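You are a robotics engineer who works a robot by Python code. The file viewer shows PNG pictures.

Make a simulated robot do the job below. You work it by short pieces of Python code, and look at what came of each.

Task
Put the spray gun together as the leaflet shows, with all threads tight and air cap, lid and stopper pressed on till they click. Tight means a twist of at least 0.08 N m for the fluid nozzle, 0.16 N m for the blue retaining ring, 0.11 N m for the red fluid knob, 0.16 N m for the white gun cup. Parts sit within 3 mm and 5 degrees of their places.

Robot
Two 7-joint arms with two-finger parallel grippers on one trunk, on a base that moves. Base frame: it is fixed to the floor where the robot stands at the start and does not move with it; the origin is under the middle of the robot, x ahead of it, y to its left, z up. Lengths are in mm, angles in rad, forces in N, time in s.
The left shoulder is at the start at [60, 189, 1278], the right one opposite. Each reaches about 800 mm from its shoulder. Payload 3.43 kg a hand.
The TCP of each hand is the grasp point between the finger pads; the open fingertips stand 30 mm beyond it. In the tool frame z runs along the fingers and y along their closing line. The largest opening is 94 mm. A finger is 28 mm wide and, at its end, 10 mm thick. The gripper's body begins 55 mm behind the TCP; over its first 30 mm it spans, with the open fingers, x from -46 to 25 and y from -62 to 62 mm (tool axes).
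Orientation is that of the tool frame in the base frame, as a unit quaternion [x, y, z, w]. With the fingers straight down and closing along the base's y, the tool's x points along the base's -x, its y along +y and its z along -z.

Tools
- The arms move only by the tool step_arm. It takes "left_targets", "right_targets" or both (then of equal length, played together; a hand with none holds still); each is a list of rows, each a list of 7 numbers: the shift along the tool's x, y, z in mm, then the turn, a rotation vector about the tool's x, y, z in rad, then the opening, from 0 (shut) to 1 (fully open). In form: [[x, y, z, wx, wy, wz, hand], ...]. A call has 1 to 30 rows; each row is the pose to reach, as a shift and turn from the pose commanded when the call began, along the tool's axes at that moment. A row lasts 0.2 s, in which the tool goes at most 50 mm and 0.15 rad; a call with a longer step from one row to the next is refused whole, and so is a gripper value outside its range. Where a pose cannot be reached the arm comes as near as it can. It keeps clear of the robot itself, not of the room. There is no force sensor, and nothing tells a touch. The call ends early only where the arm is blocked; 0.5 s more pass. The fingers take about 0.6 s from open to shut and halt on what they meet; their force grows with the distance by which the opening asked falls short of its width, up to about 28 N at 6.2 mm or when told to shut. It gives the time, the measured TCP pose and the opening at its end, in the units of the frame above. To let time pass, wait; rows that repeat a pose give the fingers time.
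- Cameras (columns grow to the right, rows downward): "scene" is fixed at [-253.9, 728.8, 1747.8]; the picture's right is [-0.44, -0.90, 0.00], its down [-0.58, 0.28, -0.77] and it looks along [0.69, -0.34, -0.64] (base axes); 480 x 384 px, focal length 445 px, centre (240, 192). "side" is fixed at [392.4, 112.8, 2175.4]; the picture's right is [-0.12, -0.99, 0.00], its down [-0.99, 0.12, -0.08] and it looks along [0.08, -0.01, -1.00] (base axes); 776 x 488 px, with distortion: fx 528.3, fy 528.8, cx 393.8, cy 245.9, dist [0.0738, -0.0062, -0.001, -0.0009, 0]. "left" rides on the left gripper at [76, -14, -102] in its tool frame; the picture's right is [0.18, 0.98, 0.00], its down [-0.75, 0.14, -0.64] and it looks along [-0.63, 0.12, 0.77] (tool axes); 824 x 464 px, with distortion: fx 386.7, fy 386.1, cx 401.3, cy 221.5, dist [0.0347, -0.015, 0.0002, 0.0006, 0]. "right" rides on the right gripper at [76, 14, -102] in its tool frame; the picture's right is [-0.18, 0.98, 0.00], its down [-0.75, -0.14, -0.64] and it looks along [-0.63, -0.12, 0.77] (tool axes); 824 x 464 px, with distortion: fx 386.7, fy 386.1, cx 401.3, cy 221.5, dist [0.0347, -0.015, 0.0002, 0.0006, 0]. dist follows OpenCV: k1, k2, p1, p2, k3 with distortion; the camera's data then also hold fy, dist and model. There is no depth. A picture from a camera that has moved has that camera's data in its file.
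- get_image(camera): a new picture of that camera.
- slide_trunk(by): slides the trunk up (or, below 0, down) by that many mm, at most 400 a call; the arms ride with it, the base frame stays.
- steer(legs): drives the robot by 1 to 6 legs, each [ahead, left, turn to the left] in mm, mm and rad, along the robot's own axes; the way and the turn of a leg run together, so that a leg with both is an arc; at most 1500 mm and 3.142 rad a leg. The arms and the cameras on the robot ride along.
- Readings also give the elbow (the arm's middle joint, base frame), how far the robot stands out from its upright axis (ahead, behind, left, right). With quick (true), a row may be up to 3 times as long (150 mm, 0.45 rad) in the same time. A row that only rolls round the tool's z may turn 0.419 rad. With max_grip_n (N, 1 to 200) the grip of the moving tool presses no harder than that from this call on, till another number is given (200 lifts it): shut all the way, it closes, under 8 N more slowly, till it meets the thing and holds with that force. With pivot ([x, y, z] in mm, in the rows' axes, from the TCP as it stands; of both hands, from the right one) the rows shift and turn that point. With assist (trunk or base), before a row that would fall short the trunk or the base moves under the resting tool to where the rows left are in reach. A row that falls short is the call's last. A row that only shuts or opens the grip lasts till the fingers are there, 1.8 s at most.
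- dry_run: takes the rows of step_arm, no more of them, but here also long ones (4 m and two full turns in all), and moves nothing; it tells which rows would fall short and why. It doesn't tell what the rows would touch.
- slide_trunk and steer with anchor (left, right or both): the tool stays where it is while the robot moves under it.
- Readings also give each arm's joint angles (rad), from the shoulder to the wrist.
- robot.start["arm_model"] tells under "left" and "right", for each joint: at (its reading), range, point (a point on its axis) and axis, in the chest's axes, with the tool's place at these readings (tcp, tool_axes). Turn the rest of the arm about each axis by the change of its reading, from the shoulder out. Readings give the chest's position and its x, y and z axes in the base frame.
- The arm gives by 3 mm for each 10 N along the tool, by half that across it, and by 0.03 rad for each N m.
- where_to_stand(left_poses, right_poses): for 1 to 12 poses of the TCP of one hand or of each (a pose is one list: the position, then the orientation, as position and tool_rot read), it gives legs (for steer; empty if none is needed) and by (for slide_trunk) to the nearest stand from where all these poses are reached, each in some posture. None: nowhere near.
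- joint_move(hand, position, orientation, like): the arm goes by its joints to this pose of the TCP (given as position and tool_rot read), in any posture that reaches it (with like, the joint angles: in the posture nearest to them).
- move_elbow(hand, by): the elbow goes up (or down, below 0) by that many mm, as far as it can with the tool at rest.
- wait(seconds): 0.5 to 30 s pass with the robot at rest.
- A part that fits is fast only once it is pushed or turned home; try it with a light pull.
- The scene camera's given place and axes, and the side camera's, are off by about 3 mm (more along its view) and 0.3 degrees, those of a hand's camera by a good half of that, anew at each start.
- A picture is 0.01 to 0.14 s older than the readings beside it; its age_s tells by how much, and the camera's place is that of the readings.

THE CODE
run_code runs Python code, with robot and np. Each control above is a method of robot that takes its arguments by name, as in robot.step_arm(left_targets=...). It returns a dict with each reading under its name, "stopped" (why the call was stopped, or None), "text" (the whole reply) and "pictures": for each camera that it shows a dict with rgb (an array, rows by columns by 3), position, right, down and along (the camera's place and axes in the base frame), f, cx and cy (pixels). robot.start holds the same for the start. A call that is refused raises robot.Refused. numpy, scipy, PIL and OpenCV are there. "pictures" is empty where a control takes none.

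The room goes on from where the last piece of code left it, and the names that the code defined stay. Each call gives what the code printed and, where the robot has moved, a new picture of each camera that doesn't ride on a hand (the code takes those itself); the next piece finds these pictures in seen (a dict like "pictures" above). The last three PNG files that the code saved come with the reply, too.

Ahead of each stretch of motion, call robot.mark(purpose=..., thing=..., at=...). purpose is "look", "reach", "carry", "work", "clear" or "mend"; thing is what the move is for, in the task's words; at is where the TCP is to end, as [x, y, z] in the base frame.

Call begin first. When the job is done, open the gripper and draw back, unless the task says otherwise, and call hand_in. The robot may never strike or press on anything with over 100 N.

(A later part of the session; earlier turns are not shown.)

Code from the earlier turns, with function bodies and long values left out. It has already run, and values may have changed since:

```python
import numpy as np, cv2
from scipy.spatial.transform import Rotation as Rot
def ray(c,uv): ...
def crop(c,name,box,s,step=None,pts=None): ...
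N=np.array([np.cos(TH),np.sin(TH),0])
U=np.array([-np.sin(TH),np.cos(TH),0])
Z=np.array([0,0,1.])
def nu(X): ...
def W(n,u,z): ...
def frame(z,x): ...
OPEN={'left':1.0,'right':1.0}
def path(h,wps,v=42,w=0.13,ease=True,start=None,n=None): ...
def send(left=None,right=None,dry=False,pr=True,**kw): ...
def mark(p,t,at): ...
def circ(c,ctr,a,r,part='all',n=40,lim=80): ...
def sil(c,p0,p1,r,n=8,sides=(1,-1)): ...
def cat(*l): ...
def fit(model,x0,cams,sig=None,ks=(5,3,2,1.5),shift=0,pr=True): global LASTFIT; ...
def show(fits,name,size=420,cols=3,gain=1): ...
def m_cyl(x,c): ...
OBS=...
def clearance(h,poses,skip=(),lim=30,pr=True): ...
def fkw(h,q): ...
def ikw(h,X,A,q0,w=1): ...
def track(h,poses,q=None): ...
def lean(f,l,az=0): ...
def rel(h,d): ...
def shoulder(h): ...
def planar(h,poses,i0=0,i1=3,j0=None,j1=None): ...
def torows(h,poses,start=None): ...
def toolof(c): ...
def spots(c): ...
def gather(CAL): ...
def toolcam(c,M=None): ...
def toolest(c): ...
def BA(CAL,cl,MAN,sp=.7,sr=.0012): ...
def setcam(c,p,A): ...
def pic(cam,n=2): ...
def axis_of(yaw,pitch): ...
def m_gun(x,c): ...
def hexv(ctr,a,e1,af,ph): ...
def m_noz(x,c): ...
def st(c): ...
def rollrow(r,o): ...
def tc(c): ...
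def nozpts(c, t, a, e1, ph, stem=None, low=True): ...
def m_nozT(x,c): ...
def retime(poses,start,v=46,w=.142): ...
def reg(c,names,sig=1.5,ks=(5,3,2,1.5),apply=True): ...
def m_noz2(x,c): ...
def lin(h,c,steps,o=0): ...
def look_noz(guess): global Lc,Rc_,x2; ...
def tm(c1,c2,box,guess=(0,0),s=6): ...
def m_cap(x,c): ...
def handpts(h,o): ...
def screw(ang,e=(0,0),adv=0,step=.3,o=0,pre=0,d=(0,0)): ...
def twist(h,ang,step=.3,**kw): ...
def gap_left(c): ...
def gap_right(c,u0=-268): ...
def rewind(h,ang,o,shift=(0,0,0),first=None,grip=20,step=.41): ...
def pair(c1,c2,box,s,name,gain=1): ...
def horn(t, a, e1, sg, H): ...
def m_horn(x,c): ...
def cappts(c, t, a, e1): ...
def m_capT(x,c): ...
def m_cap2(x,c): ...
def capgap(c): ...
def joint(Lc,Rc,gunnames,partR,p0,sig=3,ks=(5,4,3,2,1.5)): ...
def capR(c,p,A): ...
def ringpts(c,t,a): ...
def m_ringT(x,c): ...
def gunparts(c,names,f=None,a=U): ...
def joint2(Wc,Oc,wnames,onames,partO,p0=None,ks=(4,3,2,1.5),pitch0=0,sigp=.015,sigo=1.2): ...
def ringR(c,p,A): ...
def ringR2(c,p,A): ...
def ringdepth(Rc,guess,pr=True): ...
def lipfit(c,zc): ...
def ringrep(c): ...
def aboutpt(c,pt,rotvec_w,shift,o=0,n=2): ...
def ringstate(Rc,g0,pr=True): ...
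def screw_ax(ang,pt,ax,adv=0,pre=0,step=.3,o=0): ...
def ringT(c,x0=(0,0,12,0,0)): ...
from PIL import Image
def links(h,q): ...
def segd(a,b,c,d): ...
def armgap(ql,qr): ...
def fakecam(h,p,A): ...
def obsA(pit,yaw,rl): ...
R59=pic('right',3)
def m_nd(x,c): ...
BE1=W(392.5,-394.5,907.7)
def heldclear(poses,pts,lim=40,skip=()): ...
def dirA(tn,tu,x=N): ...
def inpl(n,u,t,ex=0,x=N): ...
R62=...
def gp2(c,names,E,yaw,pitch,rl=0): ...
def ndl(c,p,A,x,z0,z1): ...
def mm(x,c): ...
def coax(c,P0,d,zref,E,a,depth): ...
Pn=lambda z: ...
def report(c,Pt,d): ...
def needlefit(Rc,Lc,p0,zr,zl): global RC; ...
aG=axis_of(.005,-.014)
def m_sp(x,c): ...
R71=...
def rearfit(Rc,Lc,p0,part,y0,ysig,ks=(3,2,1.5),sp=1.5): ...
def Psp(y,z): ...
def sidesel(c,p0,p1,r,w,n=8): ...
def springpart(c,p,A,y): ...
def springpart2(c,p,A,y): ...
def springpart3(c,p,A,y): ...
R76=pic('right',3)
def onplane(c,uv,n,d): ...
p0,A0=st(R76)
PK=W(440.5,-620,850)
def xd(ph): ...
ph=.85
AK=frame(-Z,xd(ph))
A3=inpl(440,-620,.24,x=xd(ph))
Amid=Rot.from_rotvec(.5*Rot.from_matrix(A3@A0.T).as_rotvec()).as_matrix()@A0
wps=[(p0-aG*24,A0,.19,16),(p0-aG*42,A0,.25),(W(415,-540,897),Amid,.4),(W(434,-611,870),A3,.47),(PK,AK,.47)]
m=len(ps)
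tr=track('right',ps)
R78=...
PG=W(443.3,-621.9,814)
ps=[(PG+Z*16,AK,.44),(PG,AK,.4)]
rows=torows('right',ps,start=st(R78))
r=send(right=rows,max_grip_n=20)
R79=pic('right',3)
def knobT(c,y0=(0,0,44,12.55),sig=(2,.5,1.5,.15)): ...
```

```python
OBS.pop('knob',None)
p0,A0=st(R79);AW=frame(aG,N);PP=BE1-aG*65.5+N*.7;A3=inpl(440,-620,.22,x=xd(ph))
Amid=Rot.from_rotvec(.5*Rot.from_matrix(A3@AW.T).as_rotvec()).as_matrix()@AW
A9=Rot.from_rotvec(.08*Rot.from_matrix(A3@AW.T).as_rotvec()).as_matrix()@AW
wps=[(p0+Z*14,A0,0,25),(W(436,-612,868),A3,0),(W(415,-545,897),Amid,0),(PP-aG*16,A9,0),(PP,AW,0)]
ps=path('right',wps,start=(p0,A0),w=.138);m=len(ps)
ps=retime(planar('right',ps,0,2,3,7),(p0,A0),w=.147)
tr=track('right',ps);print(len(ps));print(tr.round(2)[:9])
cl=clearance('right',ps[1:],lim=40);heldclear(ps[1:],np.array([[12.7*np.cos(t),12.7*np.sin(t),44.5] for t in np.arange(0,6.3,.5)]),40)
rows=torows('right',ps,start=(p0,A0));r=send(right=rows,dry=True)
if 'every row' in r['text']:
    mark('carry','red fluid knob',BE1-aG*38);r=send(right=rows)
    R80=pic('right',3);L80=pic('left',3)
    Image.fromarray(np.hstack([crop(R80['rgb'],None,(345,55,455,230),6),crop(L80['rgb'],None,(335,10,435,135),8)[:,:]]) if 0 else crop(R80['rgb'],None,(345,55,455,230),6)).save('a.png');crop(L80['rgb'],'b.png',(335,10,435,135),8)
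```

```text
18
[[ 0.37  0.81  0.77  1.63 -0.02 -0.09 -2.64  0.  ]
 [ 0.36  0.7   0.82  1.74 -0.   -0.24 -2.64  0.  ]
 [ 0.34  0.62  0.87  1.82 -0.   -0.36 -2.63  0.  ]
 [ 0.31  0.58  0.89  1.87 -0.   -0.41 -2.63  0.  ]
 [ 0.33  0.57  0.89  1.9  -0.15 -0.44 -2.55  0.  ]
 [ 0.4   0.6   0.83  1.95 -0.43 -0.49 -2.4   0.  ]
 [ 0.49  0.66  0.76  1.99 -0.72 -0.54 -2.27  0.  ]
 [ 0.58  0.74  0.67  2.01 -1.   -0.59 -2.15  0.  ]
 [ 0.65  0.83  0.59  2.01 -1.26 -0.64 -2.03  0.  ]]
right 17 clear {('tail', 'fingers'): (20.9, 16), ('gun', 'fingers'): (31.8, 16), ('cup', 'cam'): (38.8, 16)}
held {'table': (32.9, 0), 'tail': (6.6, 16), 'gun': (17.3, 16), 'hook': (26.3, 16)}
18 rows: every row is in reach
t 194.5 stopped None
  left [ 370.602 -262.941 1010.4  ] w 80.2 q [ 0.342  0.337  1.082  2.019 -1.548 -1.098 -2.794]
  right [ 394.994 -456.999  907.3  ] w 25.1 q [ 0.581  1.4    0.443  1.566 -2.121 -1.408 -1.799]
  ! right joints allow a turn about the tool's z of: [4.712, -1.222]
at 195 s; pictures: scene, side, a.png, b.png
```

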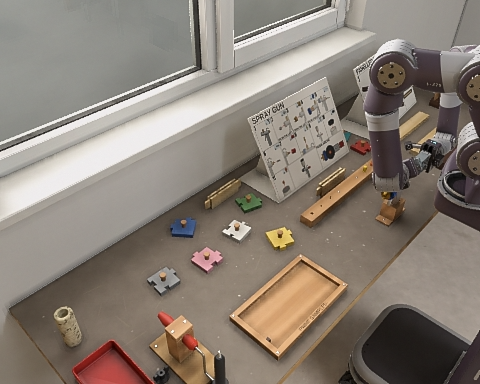

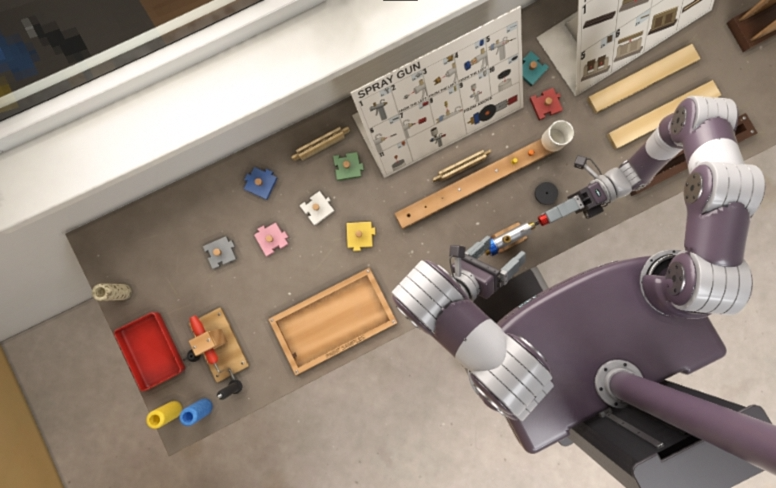

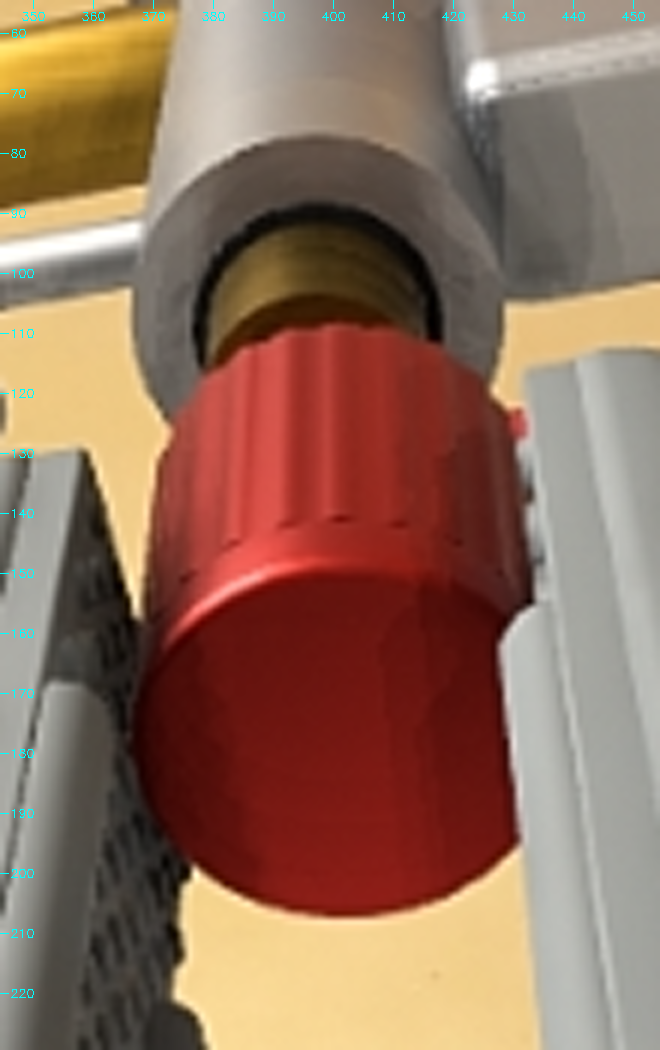

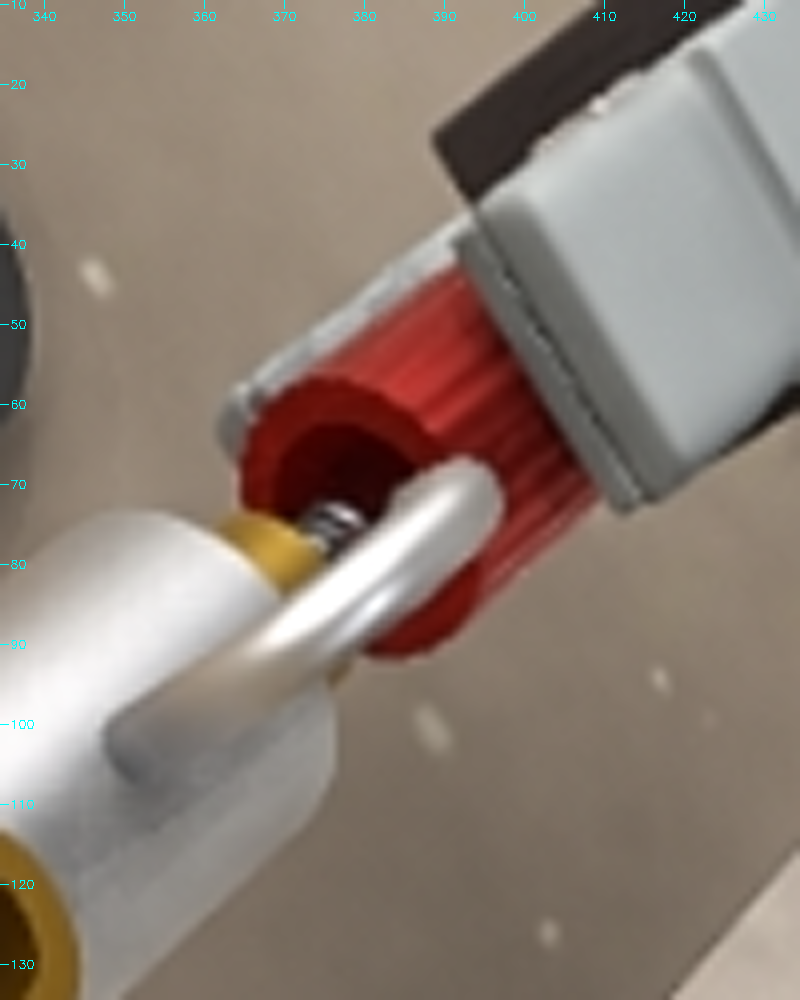

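```python
def Pk(y,z): return np.array([y[0]+y[4]*(z-30),y[1],z])
def knobpart(c,p,A,y,mouth=True):
    P=lambda z:p+A@Pk(y,z);a=P(40)-P(20);zf=y[2];r=y[3]
    if c['cam']=='right': return [circ(c,P(zf),a,r,(-60,45)),circ(c,P(zf-29.6),a,r-.15,(125,235)),sidesel(c,P(zf-2),P(zf-22),r,Z)]
    l=[sil(c,P(zf-.5),P(zf-15),r,8)]
    if mouth: l+=[circ(c,P(zf),a,r,(75,125),n=14),circ(c,P(zf),a,r,(-115,-75),n=14)]
    return l
RN=[('barrel',(2,40)),('back',(-100,100)),('bossend',(-45,45))]
x=rearfit(R80,L80,R80['tp'],knobpart,[-.7,0,44.5,12.6,0],[1,.2,1,.2,.008],ks=(4,3,2,1.5));yk=x[9:];dk=np.array([yk[4],0,1]);print(yk)
report(R80,Pk(yk,yk[2]),dk)
```

```text
fit [ 395.428 -456.663  905.937   -0.126    0.203    0.143    0.005   -0.015   -0.       0.685    0.096   42.105   12.592    0.007] rms 0.53 n ['86/104', '156/166'] 
[ 0.685  0.096 42.105 12.592  0.007]
depth -20.0 off [ 4.21 -0.06 -2.97] angle mrad [12. -0. -6.]
at 195 s; pictures: f.png
```

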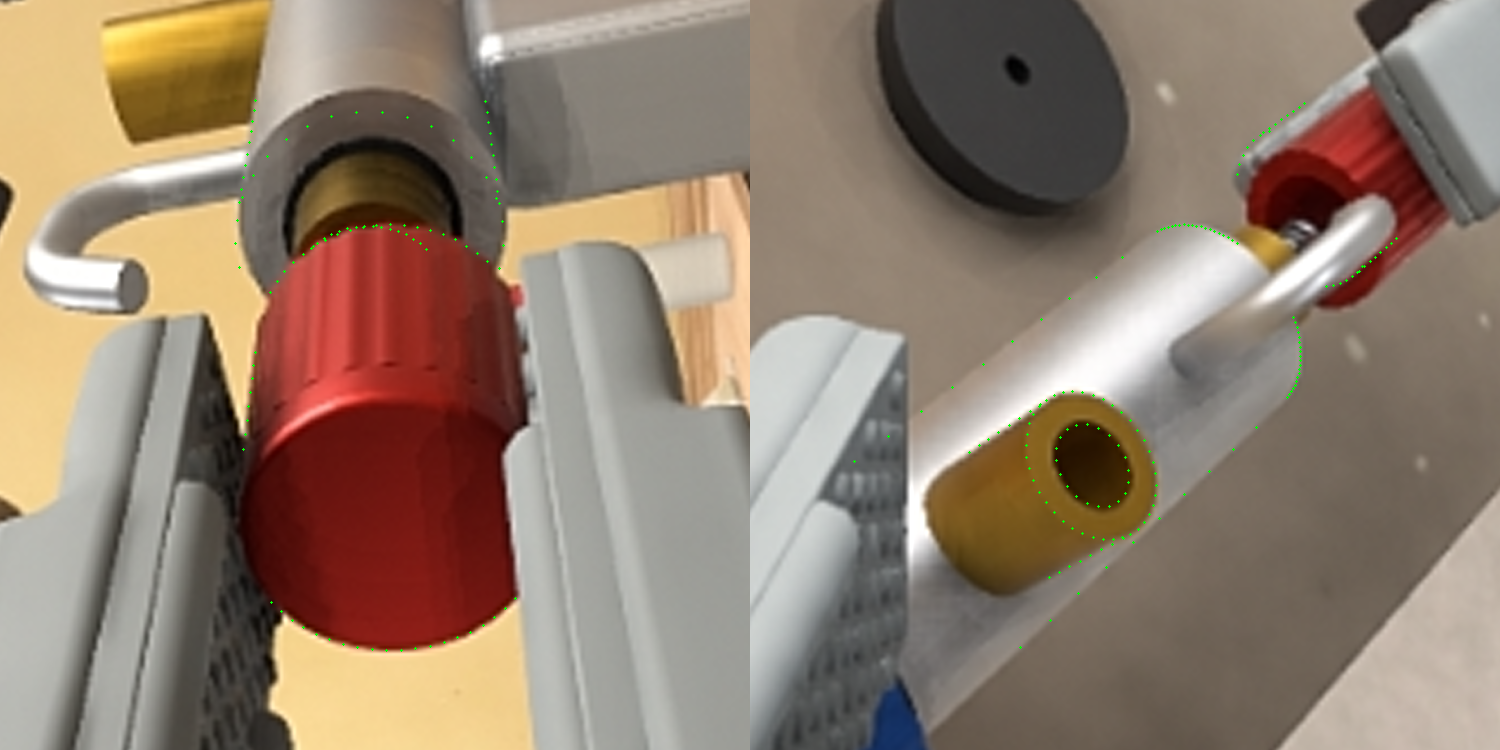

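```python
setcam(R80,*toolest({**R80,**R80['raw']}));print(nu(R80['tp']),nu(PP),[nu(a).round(3) for a in R80['tA'].T])
RN=[('barrel',(2,40)),('back',(-100,100))]
x=rearfit(R80,L80,PP+W(-.7,.5,-.7),lambda *a:[],[],[],ks=(6,4,3,2),sp=2.5)
RN=[('barrel',(2,40)),('back',(-100,100)),('bossend',(-45,45))]
x=rearfit(R80,L80,R80['tp'],knobpart,[-.7,0,44.5,12.6,0],[1,.2,1,.2,.008],ks=(2.5,2,1.5));yk=x[9:];dk=np.array([yk[4],0,1]);print(yk)
report(R80,Pk(yk,yk[2]),dk)
```

```text
[ 395.594 -456.954  906.664] [ 392.873 -459.993  908.617] [array([ 1.  , -0.01, -0.  ]), array([-0.  , -0.02, -1.  ]), array([ 0.01,  1.  , -0.02])]
fit [ 393.576 -457.941  906.647   -0.151   -0.047   -0.084    0.005   -0.015   -0.   ] rms 0.43 n ['34/40', '130/136'] 
fit [ 393.165 -456.887  906.689   -0.095    0.218    0.12     0.005   -0.016    0.      -0.331   -0.028   43.735   12.852    0.005] rms 0.42 n ['99/104', '160/166'] 
[-0.331 -0.028 43.735 12.852  0.005]
depth -18.6 off [ 0.93 -0.03 -2.1 ] angle mrad [10. -0. -6.]
at 195 s; pictures: f.png
```

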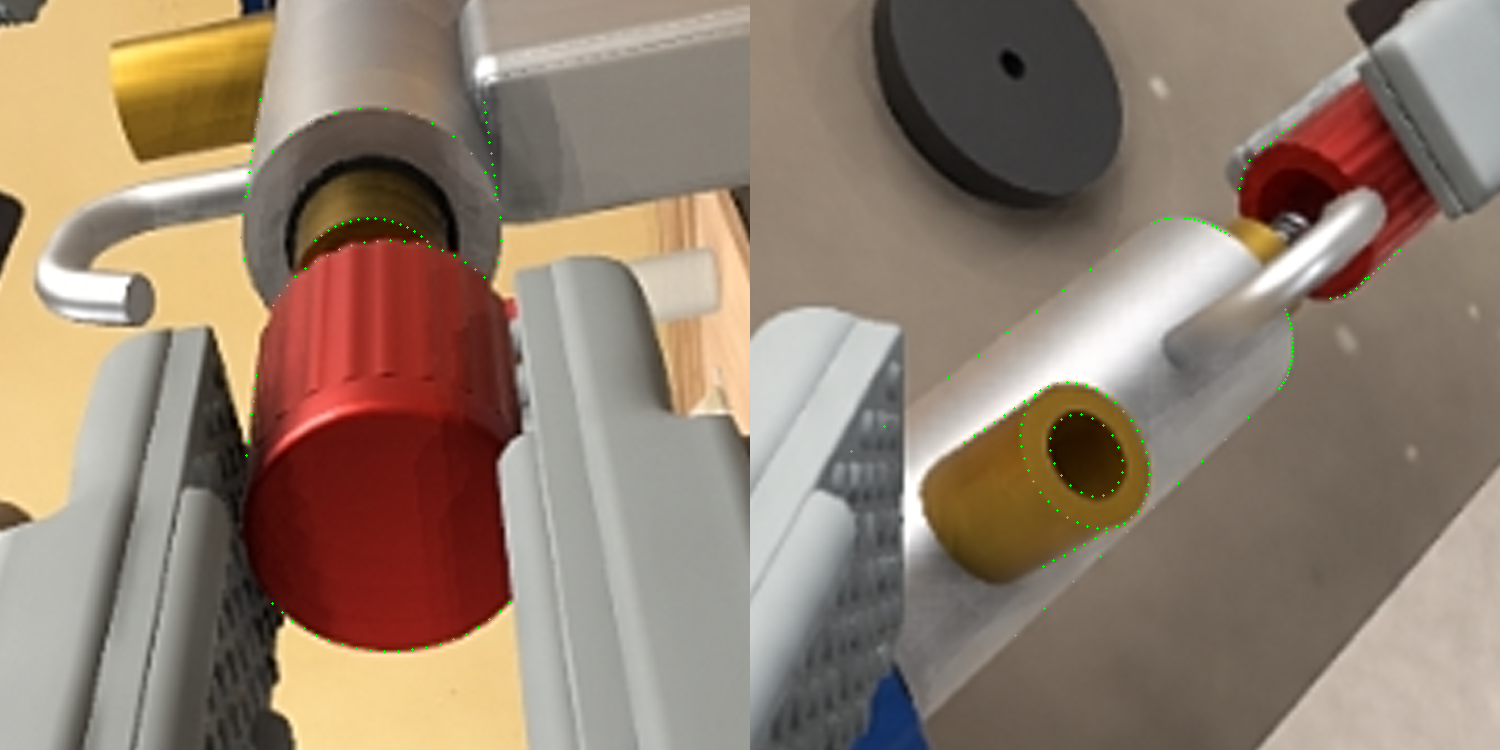

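```python
dk=np.array([.002,0,1]);Pt=Pk(yk,yk[2])
ps=[(*coax(R80,Pt,dk,0,BE1-Z*.2,aG,dp),0) for dp in(-16,-11,-6,-2.8)]
r=send(right=torows('right',ps,start=st(R80)))
R81=pic('right',3);L81=pic('left',3)
RN=[('barrel',(2,40)),('back',(-65,65))]
x=rearfit(R81,L81,ps[-1][0],lambda *a:[],[],[],ks=(5,3,2),sp=1.5)
def knobpart2(c,p,A,y):
    P=lambda z:p+A@Pk(y,z);a=P(40)-P(20);zf=y[2];r=y[3]
    if c['cam']=='right': return knobpart(c,p,A,y)
    return [sil(c,P(zf-.5),P(zf-15),r,8),circ(c,P(zf),a,r,(-100,-30),n=14),circ(c,P(zf),a,r,(30,100),n=14)]
x=rearfit(R81,L81,R81['tp'],knobpart2,yk,[.3,.1,.4,.1,.003],ks=(2.5,2,1.5));print(x[9:])
report(R81,Pk(x[9:],x[11]),dk);print(tm(L80,L81,(300,105,350,160)))
```

```text
t 195.6 stopped None
  left [ 370.636 -262.847 1010.4  ] w 80.2 q [ 0.342  0.337  1.082  2.019 -1.548 -1.098 -2.794]
  right [ 394.138 -441.66   909.1  ] w 25.1 q [ 0.527  1.393  0.457  1.58  -2.077 -1.415 -1.822]
  ! right joints allow a turn about the tool's z of: [4.887, -1.222]
fit [ 392.859 -442.09   908.693   -0.145   -0.002   -0.23     0.005   -0.015   -0.001] rms 0.45 n ['37/40', '131/136'] 
fit [ 392.305 -440.56   908.797   -0.101    0.319    0.03     0.005   -0.016   -0.001   -0.261   -0.015   43.652   12.854    0.006] rms 0.42 n ['84/88', '161/166'] 
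[-0.261 -0.015 43.652 12.854  0.006]
depth -2.4 off [-0.47  0.01  0.54] angle mrad [-5.  0.  2.]
[ 0.161 -0.037  0.997]
at 196 s; pictures: scene, side, f.png
```

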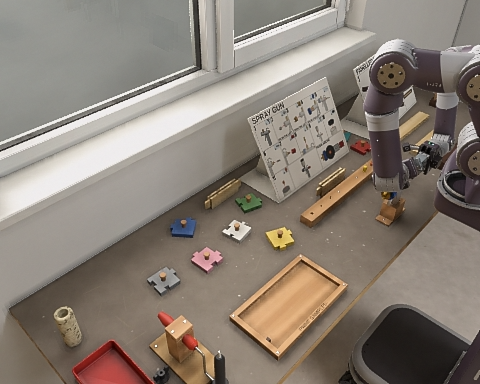

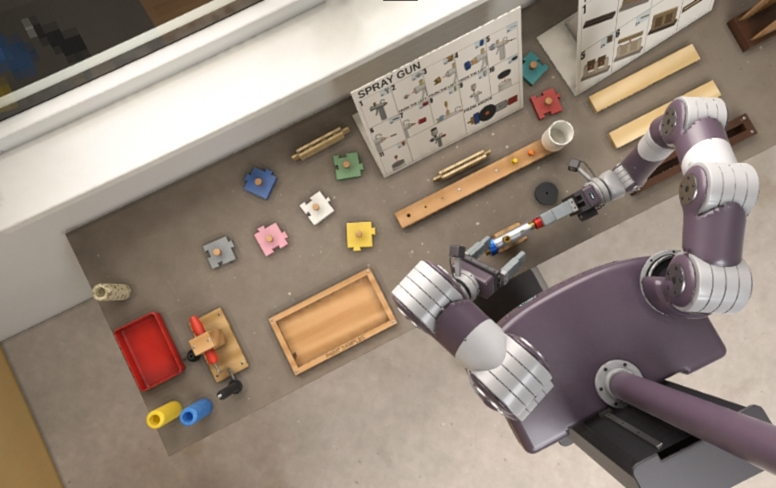

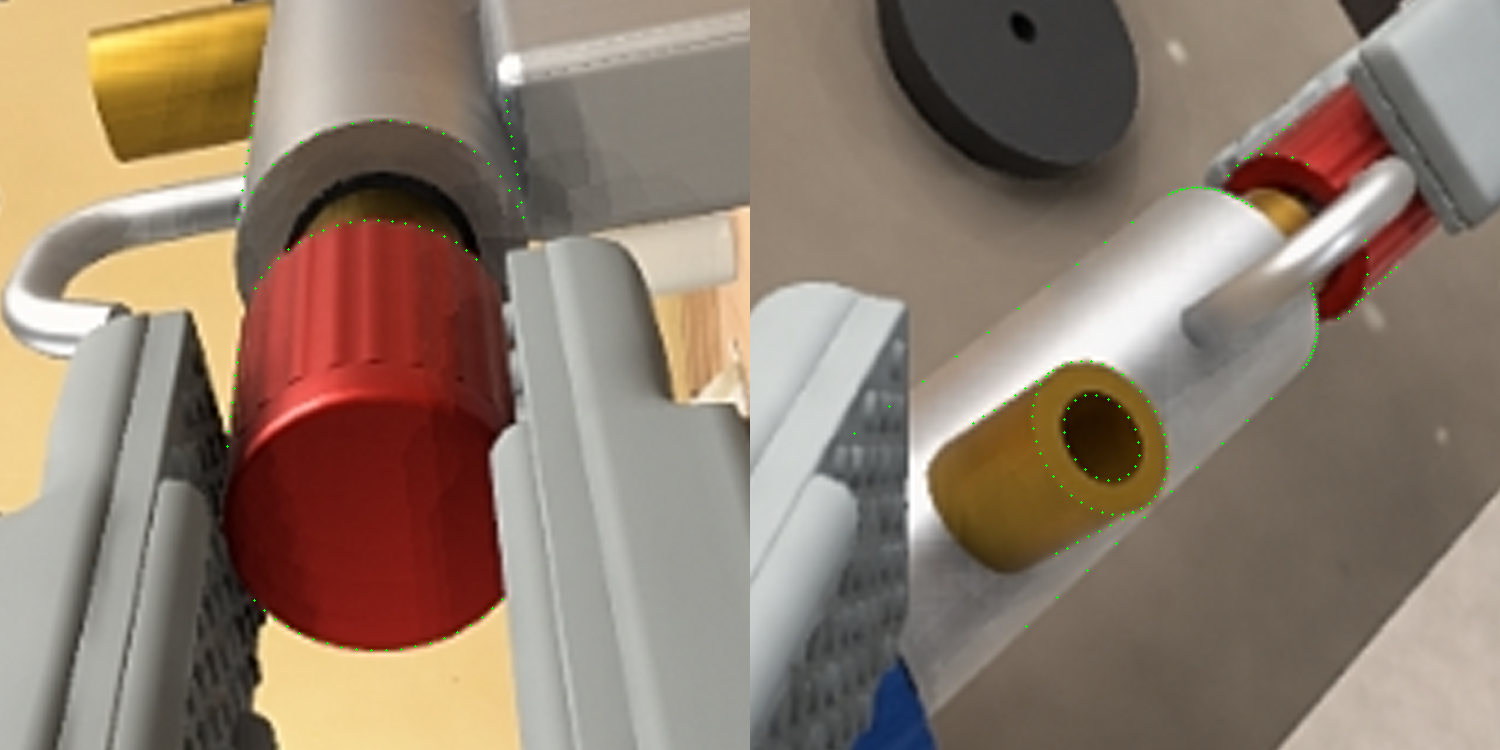

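```python
yk=x[9:].copy();Pt=Pk(yk,yk[2])
e=N*.32-Z*.38
r=send(right=lin('right',R81,[e+aG*d for d in(.7,2.7,5.4)]))
R82=pic('right',3);L82=pic('left',3)
RN=[('barrel',(2,40)),('back',(-55,55))]
x=rearfit(R82,L82,R81['tp']+e+aG*4.5,lambda *a:[],[],[],ks=(5,3,2),sp=1.5)
x=rearfit(R82,L82,R82['tp'],knobpart2,yk,[.2,.1,.3,.05,.003],ks=(2.5,2,1.5));print(x[9:])
report(R82,Pk(x[9:],x[11]),dk);print(tm(L81,L82,(300,105,350,160)))
```

```text
t 196.7 stopped None
  left [ 370.636 -262.847 1010.4  ] w 80.2 q [ 0.342  0.337  1.082  2.019 -1.548 -1.098 -2.794]
  right [ 393.933 -437.003  908.1  ] w 25.1 q [ 0.511  1.395  0.463  1.581 -2.058 -1.415 -1.833]
  ! right joints allow a turn about the tool's z of: [4.887, -1.222]
fit [ 393.032 -437.498  908.146   -0.125    0.081   -0.163    0.005   -0.015   -0.001] rms 0.46 n ['40/40', '131/136'] 
fit [ 392.358 -435.699  908.215   -0.082    0.367    0.094    0.005   -0.015   -0.001   -0.248   -0.01    43.64    12.855    0.006] rms 0.45 n ['86/88', '158/166'] 
[-0.248 -0.01  43.64  12.855  0.006]
depth 2.4 off [-0.36  0.   -0.  ] angle mrad [-4.  0.  1.]
[0.083 0.061 0.998]
at 197 s; pictures: scene, side, f.png
```

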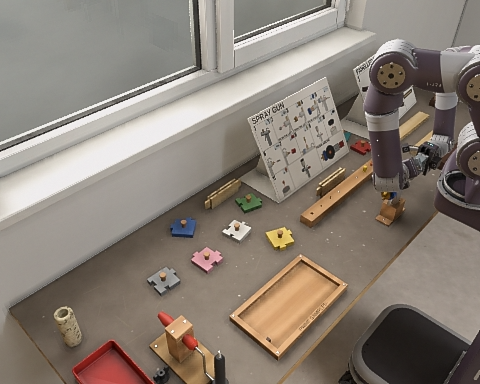

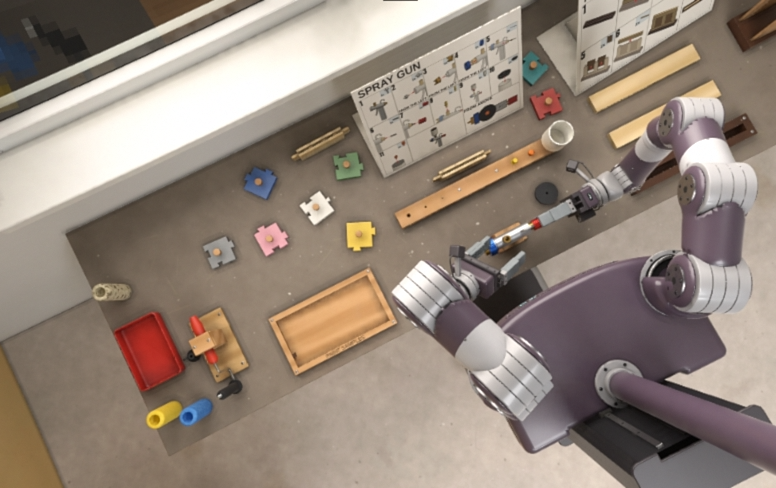

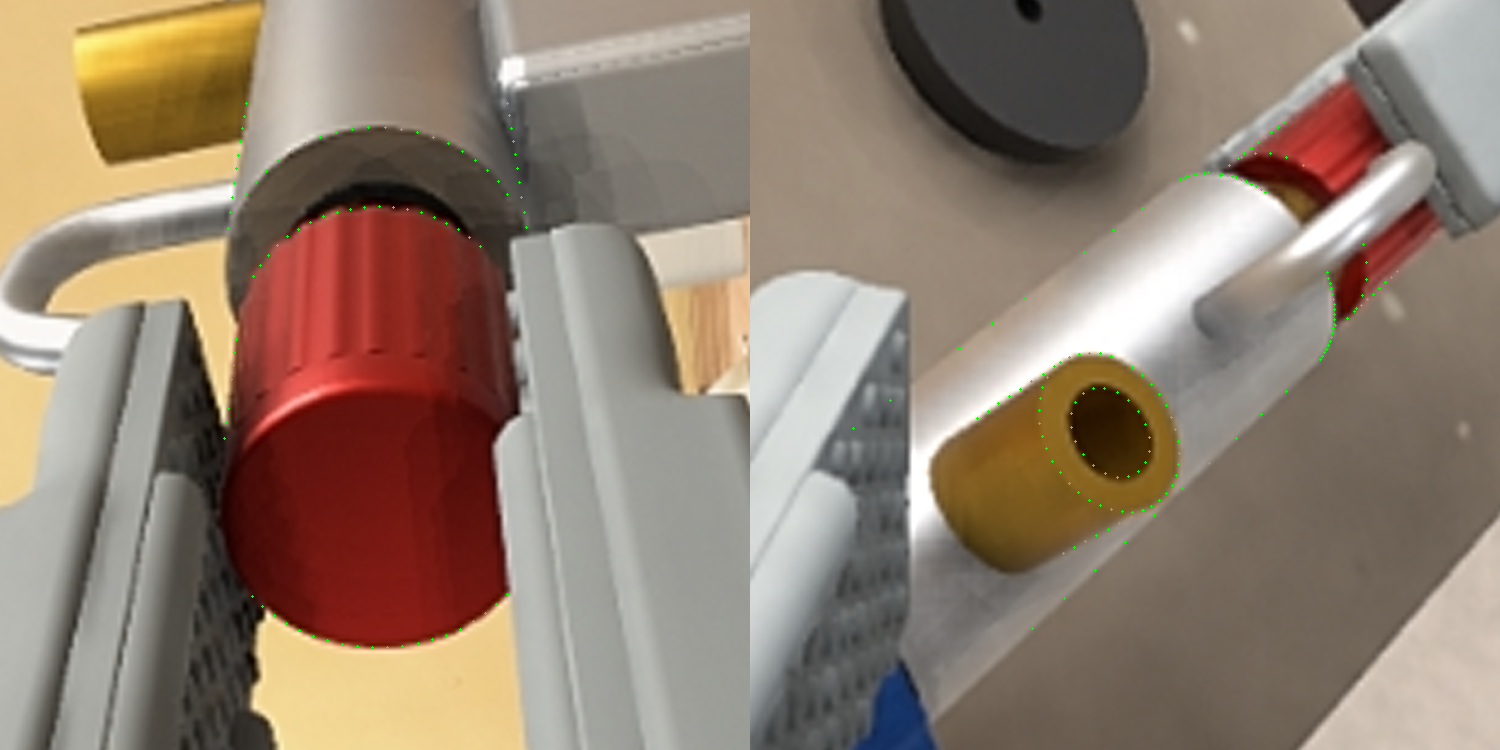

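```python
e=N*.2
r=send(right=lin('right',R82,[e+aG*d for d in(2.5,4.8,6.3)]))
R83=pic('right',3);L83=pic('left',3)
def knobpart3(c,p,A,y):
    P=lambda z:p+A@Pk(y,z);a=P(40)-P(20);zf=y[2];r=y[3]
    if c['cam']=='right': return knobpart(c,p,A,y)
    return [sil(c,P(zf-5),P(zf-15),r,8),circ(c,P(zf),a,r,(-45,-10),n=14)]
RN=[('barrel',(4,45)),('back',(-45,45))]
x=rearfit(R83,L83,R82['tp']+e+aG*5,lambda *a:[],[],[],ks=(5,3,2),sp=1.5)
x=rearfit(R83,L83,R83['tp']+aG*1.3-N*.6,knobpart3,yk,[.2,.1,.3,.05,.003],ks=(2.5,2,1.5));print(x[9:])
report(R83,Pk(x[9:],x[11]),dk);print(tm(L82,L83,(300,105,350,160)))
```

```text
t 197.6 stopped None
  left [ 370.859 -264.847 1011.4  ] w 80.2 q [ 0.342  0.339  1.082  2.019 -1.548 -1.098 -2.794]
  right [ 393.941 -432.637  908.2  ] w 25.1 q [ 0.492  1.395  0.466  1.581 -2.042 -1.419 -1.838]
  ! right joints allow a turn about the tool's z of: [4.887, -1.222]
fit [ 393.062 -432.716  908.017   -0.089   -0.82     0.166    0.004   -0.017   -0.001] rms 0.45 n ['35/40', '130/136'] 
fit [ 393.051 -432.714  907.967   -0.075   -0.618    0.354    0.004   -0.017    0.      -0.266   -0.004   43.515   12.846    0.007] rms 0.42 n ['84/88', '152/159'] 
[-0.266 -0.004 43.515 12.846  0.007]
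depth 5.3 off [ 0.23 -0.   -0.1 ] angle mrad [-6.  0.  4.]
[-1.464  1.058  0.989]
at 198 s; pictures: scene, side, f.png
```

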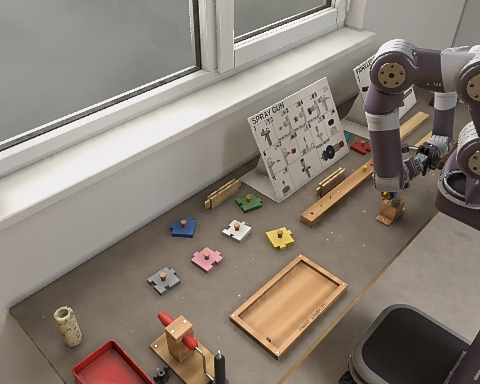

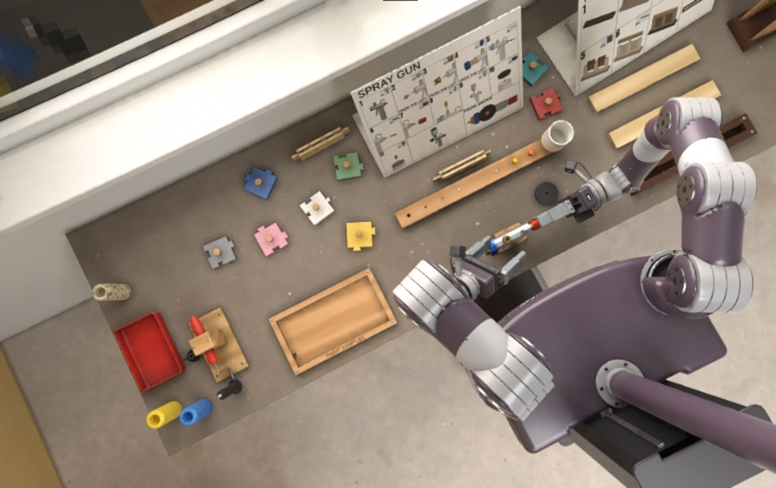

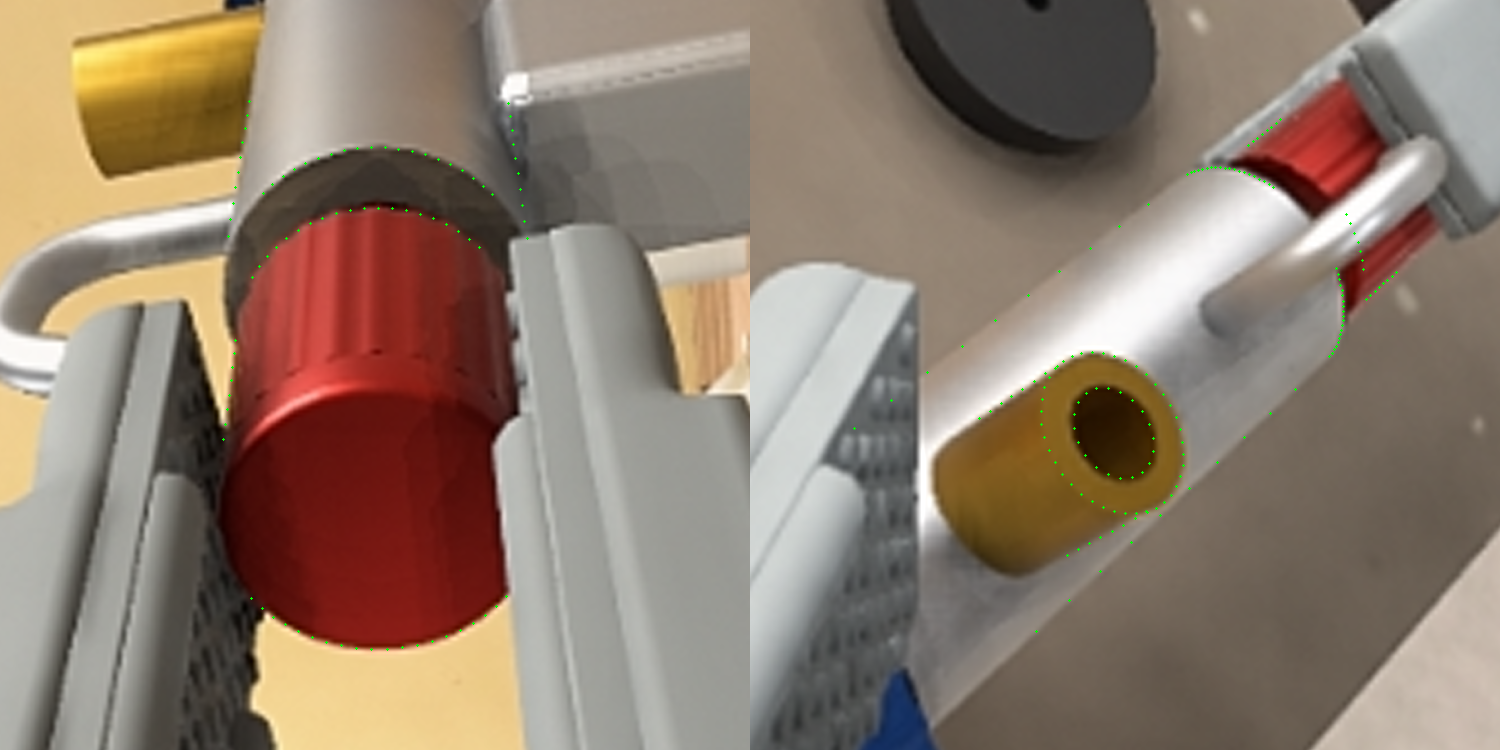

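```python
mark('work','red fluid knob',R83['tp']+aG*3)
r=twist('right',4.6,adv=.4,e=(-.3,0),step=.36)
R84=pic('right',3);L84=pic('left',3)
print(tm(L82,L84,(300,105,350,160)),tm(L83,L84,(300,105,350,160)))
pair(L83,L84,(335,40,415,120),9,'a.png',1.2);pair(R83,R84,(350,75,450,215),6,'b.png',1.2)
```

```text
t 200.6 stopped None
  left [ 370.716 -264.368 1010.9  ] w 80.2 q [ 0.34   0.318  1.07   2.04  -1.553 -1.098 -2.782]
  right [ 392.662 -432.06   908.2  ] w 25.1 q [ 0.492  1.534  0.155  1.808 -2.032 -1.396  2.707]
  ! right joints allow a turn about the tool's z of: [0.175, -5.76]
[-1.176  0.759  0.995] [ 0.883 -0.683  0.989]
at 201 s; pictures: scene, side, a.png, b.png
```

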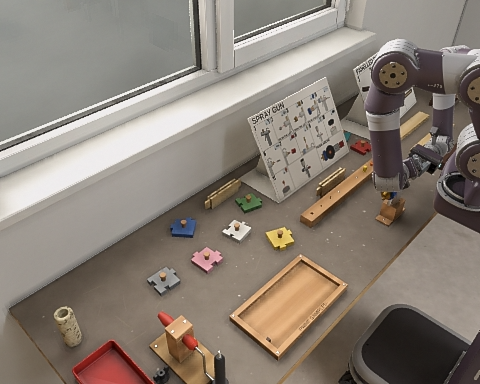

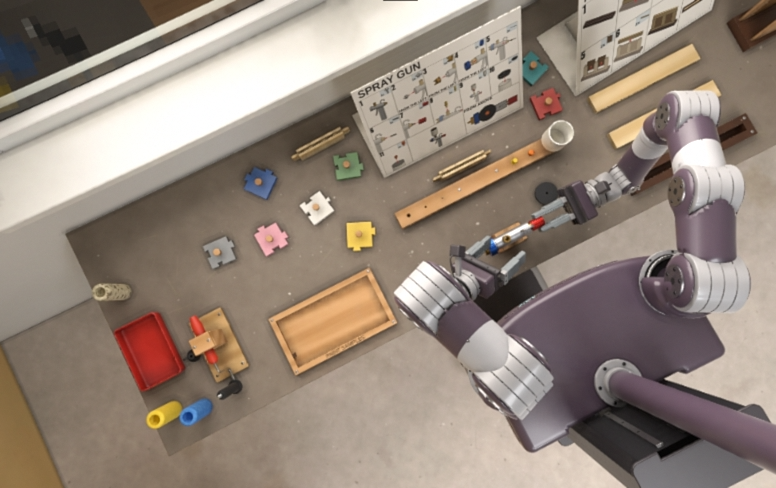

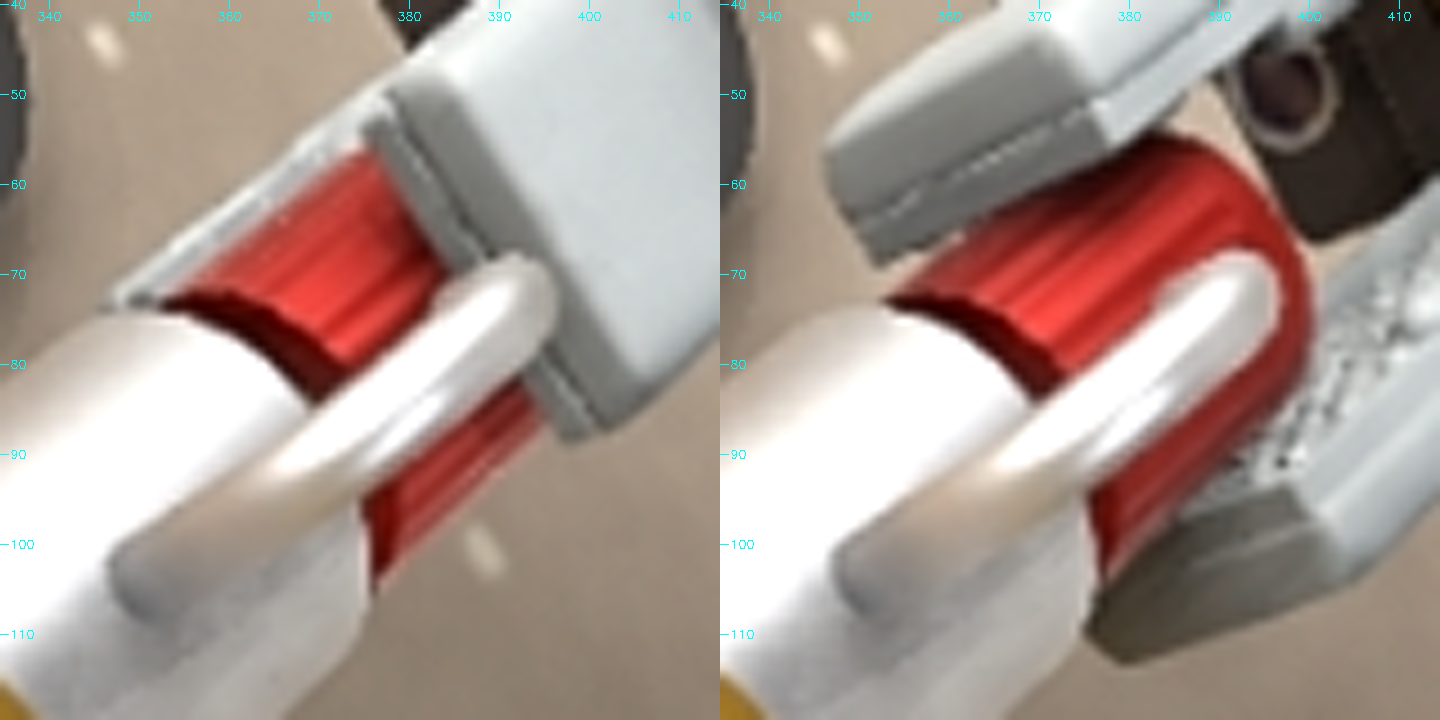

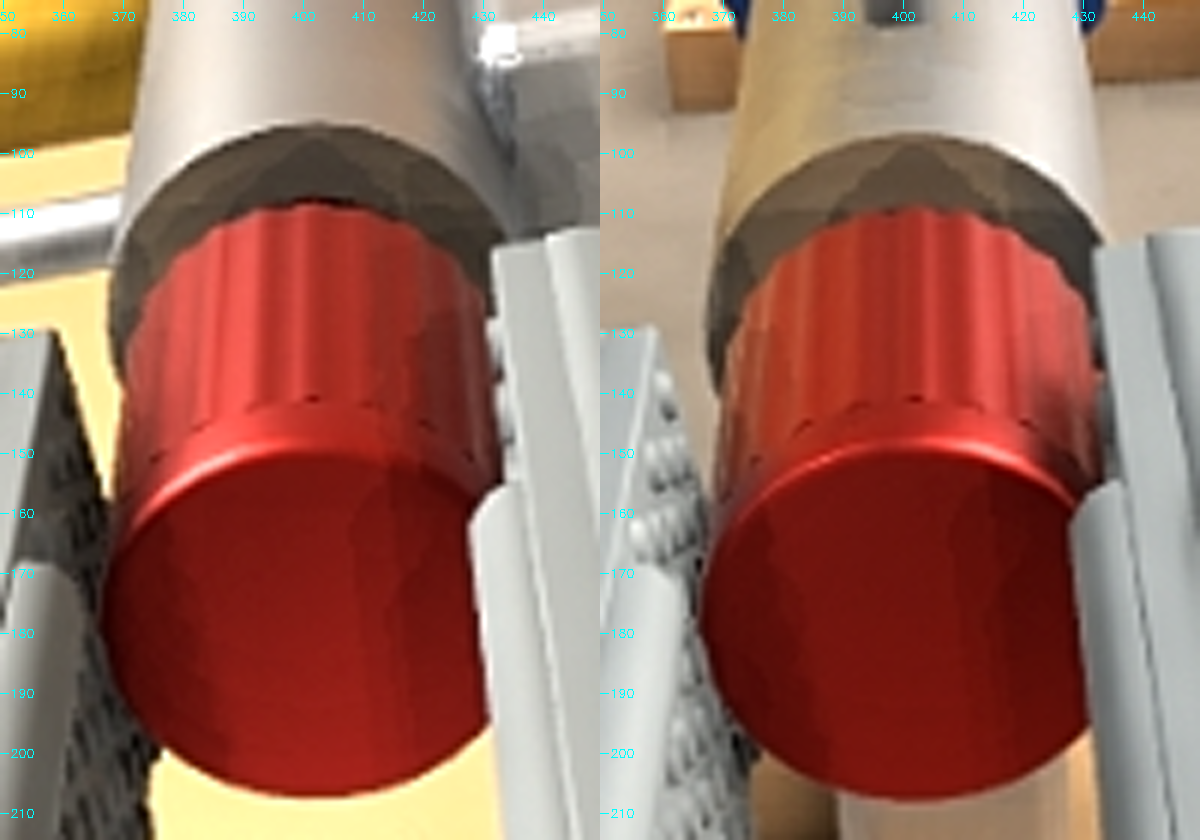

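```python
def knobgap(c):
    g=cv2.GaussianBlur(c['rgb'].astype(np.float32),(0,0),.6);out=[]
    col=g[85:125,397:406].mean(1);red=col[:,0]-col[:,1];lum=col[:,1]
    def edge(v,lo,hi,sg):
        d=sg*np.gradient(v);i=lo+np.argmax(d[lo:hi]);a,b,c_=d[i-1:i+2];return 85+i+.5*(a-c_)/(a-2*b+c_)
    k=edge(red,15,36,1);b=edge(lum,4,int(k-85)-3,-1);return round(k-b,2),round(k,1)
print(knobgap(R82),knobgap(R83),knobgap(R84))
r=rewind('right',-5.55,.38,first=(0,0,-1.4),grip=20)
R85=pic('right',3)
r=twist('right',5.6,adv=1.1,step=.39)
R86=pic('right',3);L86=pic('left',3)
print(knobgap(R85),knobgap(R86),tm(L82,L86,(300,105,350,160)))
pair(L84,L86,(335,40,415,120),9,'a.png',1.2);pair(R85,R86,(350,75,450,215),6,'b.png',1.2)
```

```text
(np.float64(17.64), np.float64(108.4)) (np.float64(13.42), np.float64(108.7)) (np.float64(12.51), np.float64(109.5))
t 205.1 stopped None
  left [ 370.296 -264.64  1011.3  ] w 80.2 q [ 0.34   0.318  1.07   2.04  -1.553 -1.098 -2.782]
  right [ 392.948 -430.993  908.6  ] w 25.3 q [ 0.494  1.222  0.771  1.384 -2.046 -1.449 -2.737]
  ! right joints allow a turn about the tool's z of: [5.76, -0.175]
t 208.6 stopped None
  left [ 370.271 -264.418 1011.4  ] w 80.2 q [ 0.342  0.318  1.07   2.042 -1.553 -1.098 -2.782]
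  right [ 393.856 -430.262  909.3  ] w 25.2 q [ 0.49   1.48   0.265  1.74  -2.03  -1.401  2.78 ]
  ! right joints allow a turn about the tool's z of: [0.175, -5.934]
(np.float64(12.58), np.float64(109.9)) (np.float64(11.81), np.float64(109.8)) [-0.793 -2.156  0.989]
at 209 s; pictures: scene, side, a.png, b.png
```

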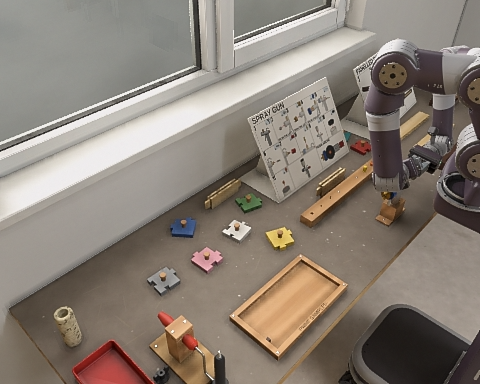

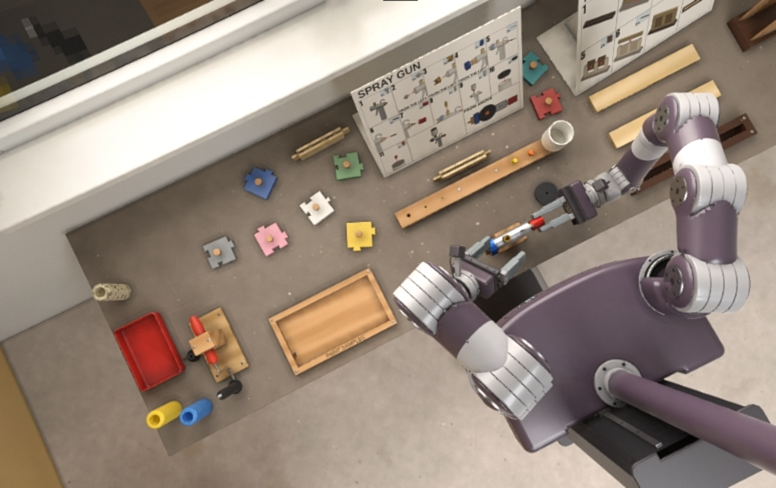

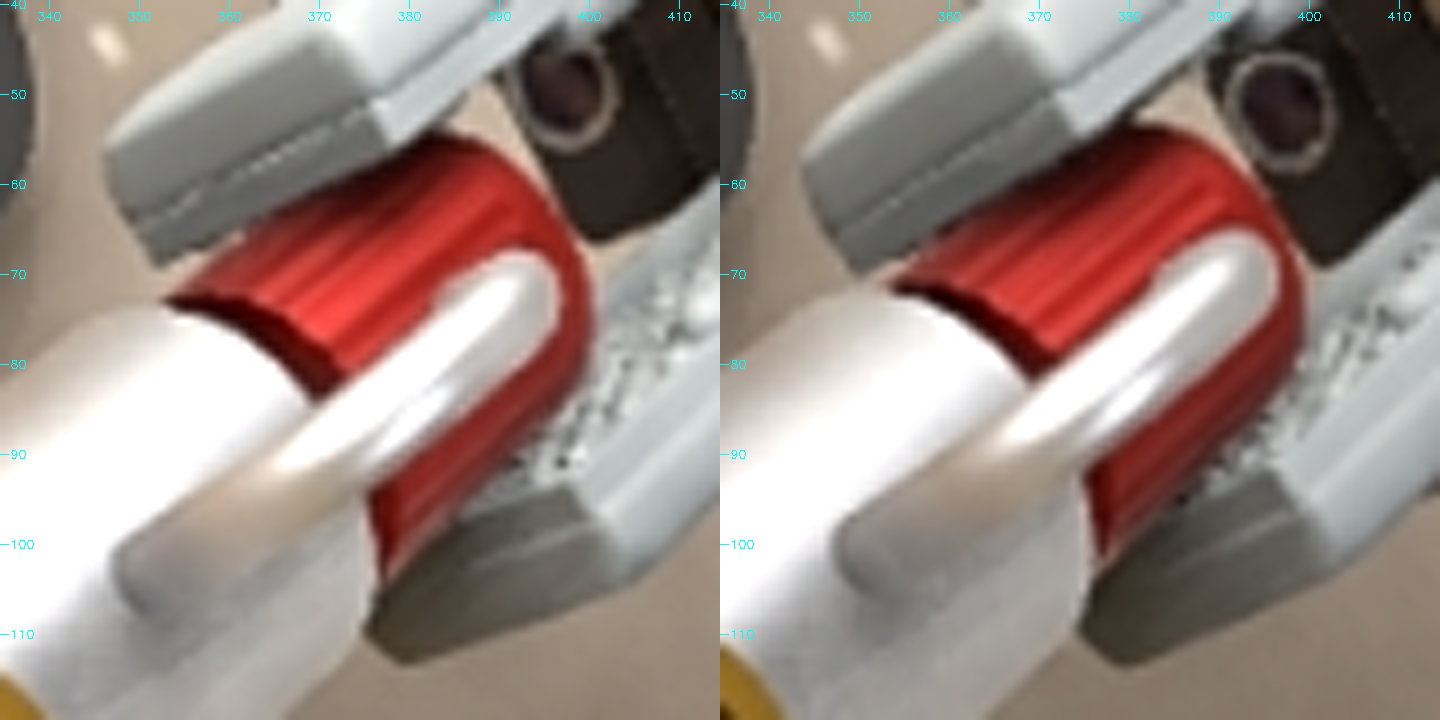

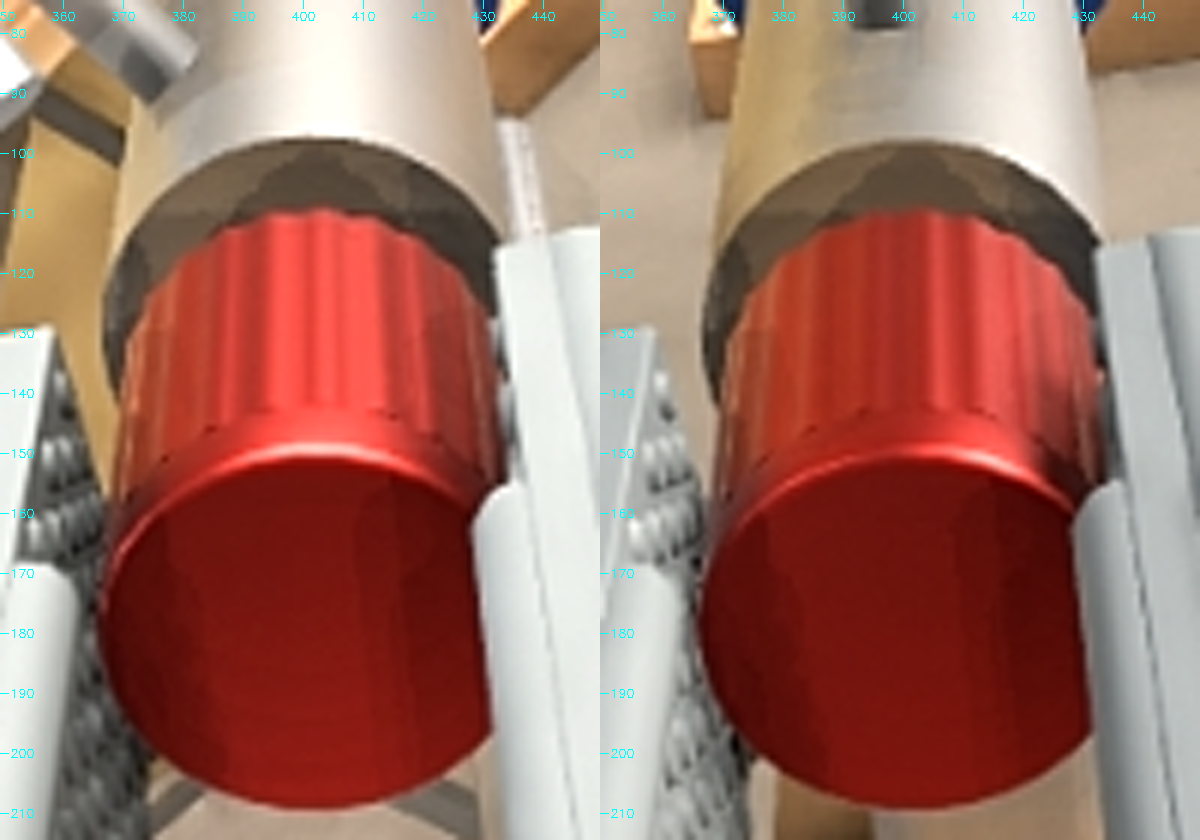

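```python
A=R86['tA']
r=rewind('right',-5.6,.38,first=(0,0,-.3),shift=A.T@(-N*.8),grip=20)
R87=pic('right',3);L87=pic('left',2)
r=twist('right',5.6,adv=.9,step=.39)
R88=pic('right',3);L88=pic('left',3)
print(knobgap(R87),knobgap(R88),tm(L82,L87,(300,105,350,160)),tm(L82,L88,(300,105,350,160)))
pair(L86,L88,(335,40,415,120),9,'a.png',1.2);pair(R87,R88,(350,75,450,215),6,'b.png',1.2)
```

```text
t 213.5 stopped None
  left [ 370.4   -264.358 1011.3  ] w 80.2 q [ 0.342  0.312  1.054  2.058 -1.555 -1.098 -2.779]
  right [ 392.686 -430.258  909.5  ] w 24.8 q [ 0.49   1.203  0.787  1.391 -2.044 -1.449 -2.737]
  ! right joints allow a turn about the tool's z of: [5.76, -0.349]
t 217.0 stopped None
  left [ 370.425 -264.58  1011.2  ] w 80.2 q [ 0.342  0.312  1.056  2.058 -1.555 -1.098 -2.78 ]
  right [ 392.28  -429.043  908.8  ] w 24.8 q [ 0.487  1.466  0.272  1.752 -2.028 -1.4    2.768]
  ! right joints allow a turn about the tool's z of: [0.175, -5.934]
(np.float64(11.87), np.float64(110.3)) (np.float64(11.03), np.float64(110.4)) [0.928 0.012 0.998] [1.404 0.263 0.991]
at 217 s; pictures: scene, side, a.png, b.png
```

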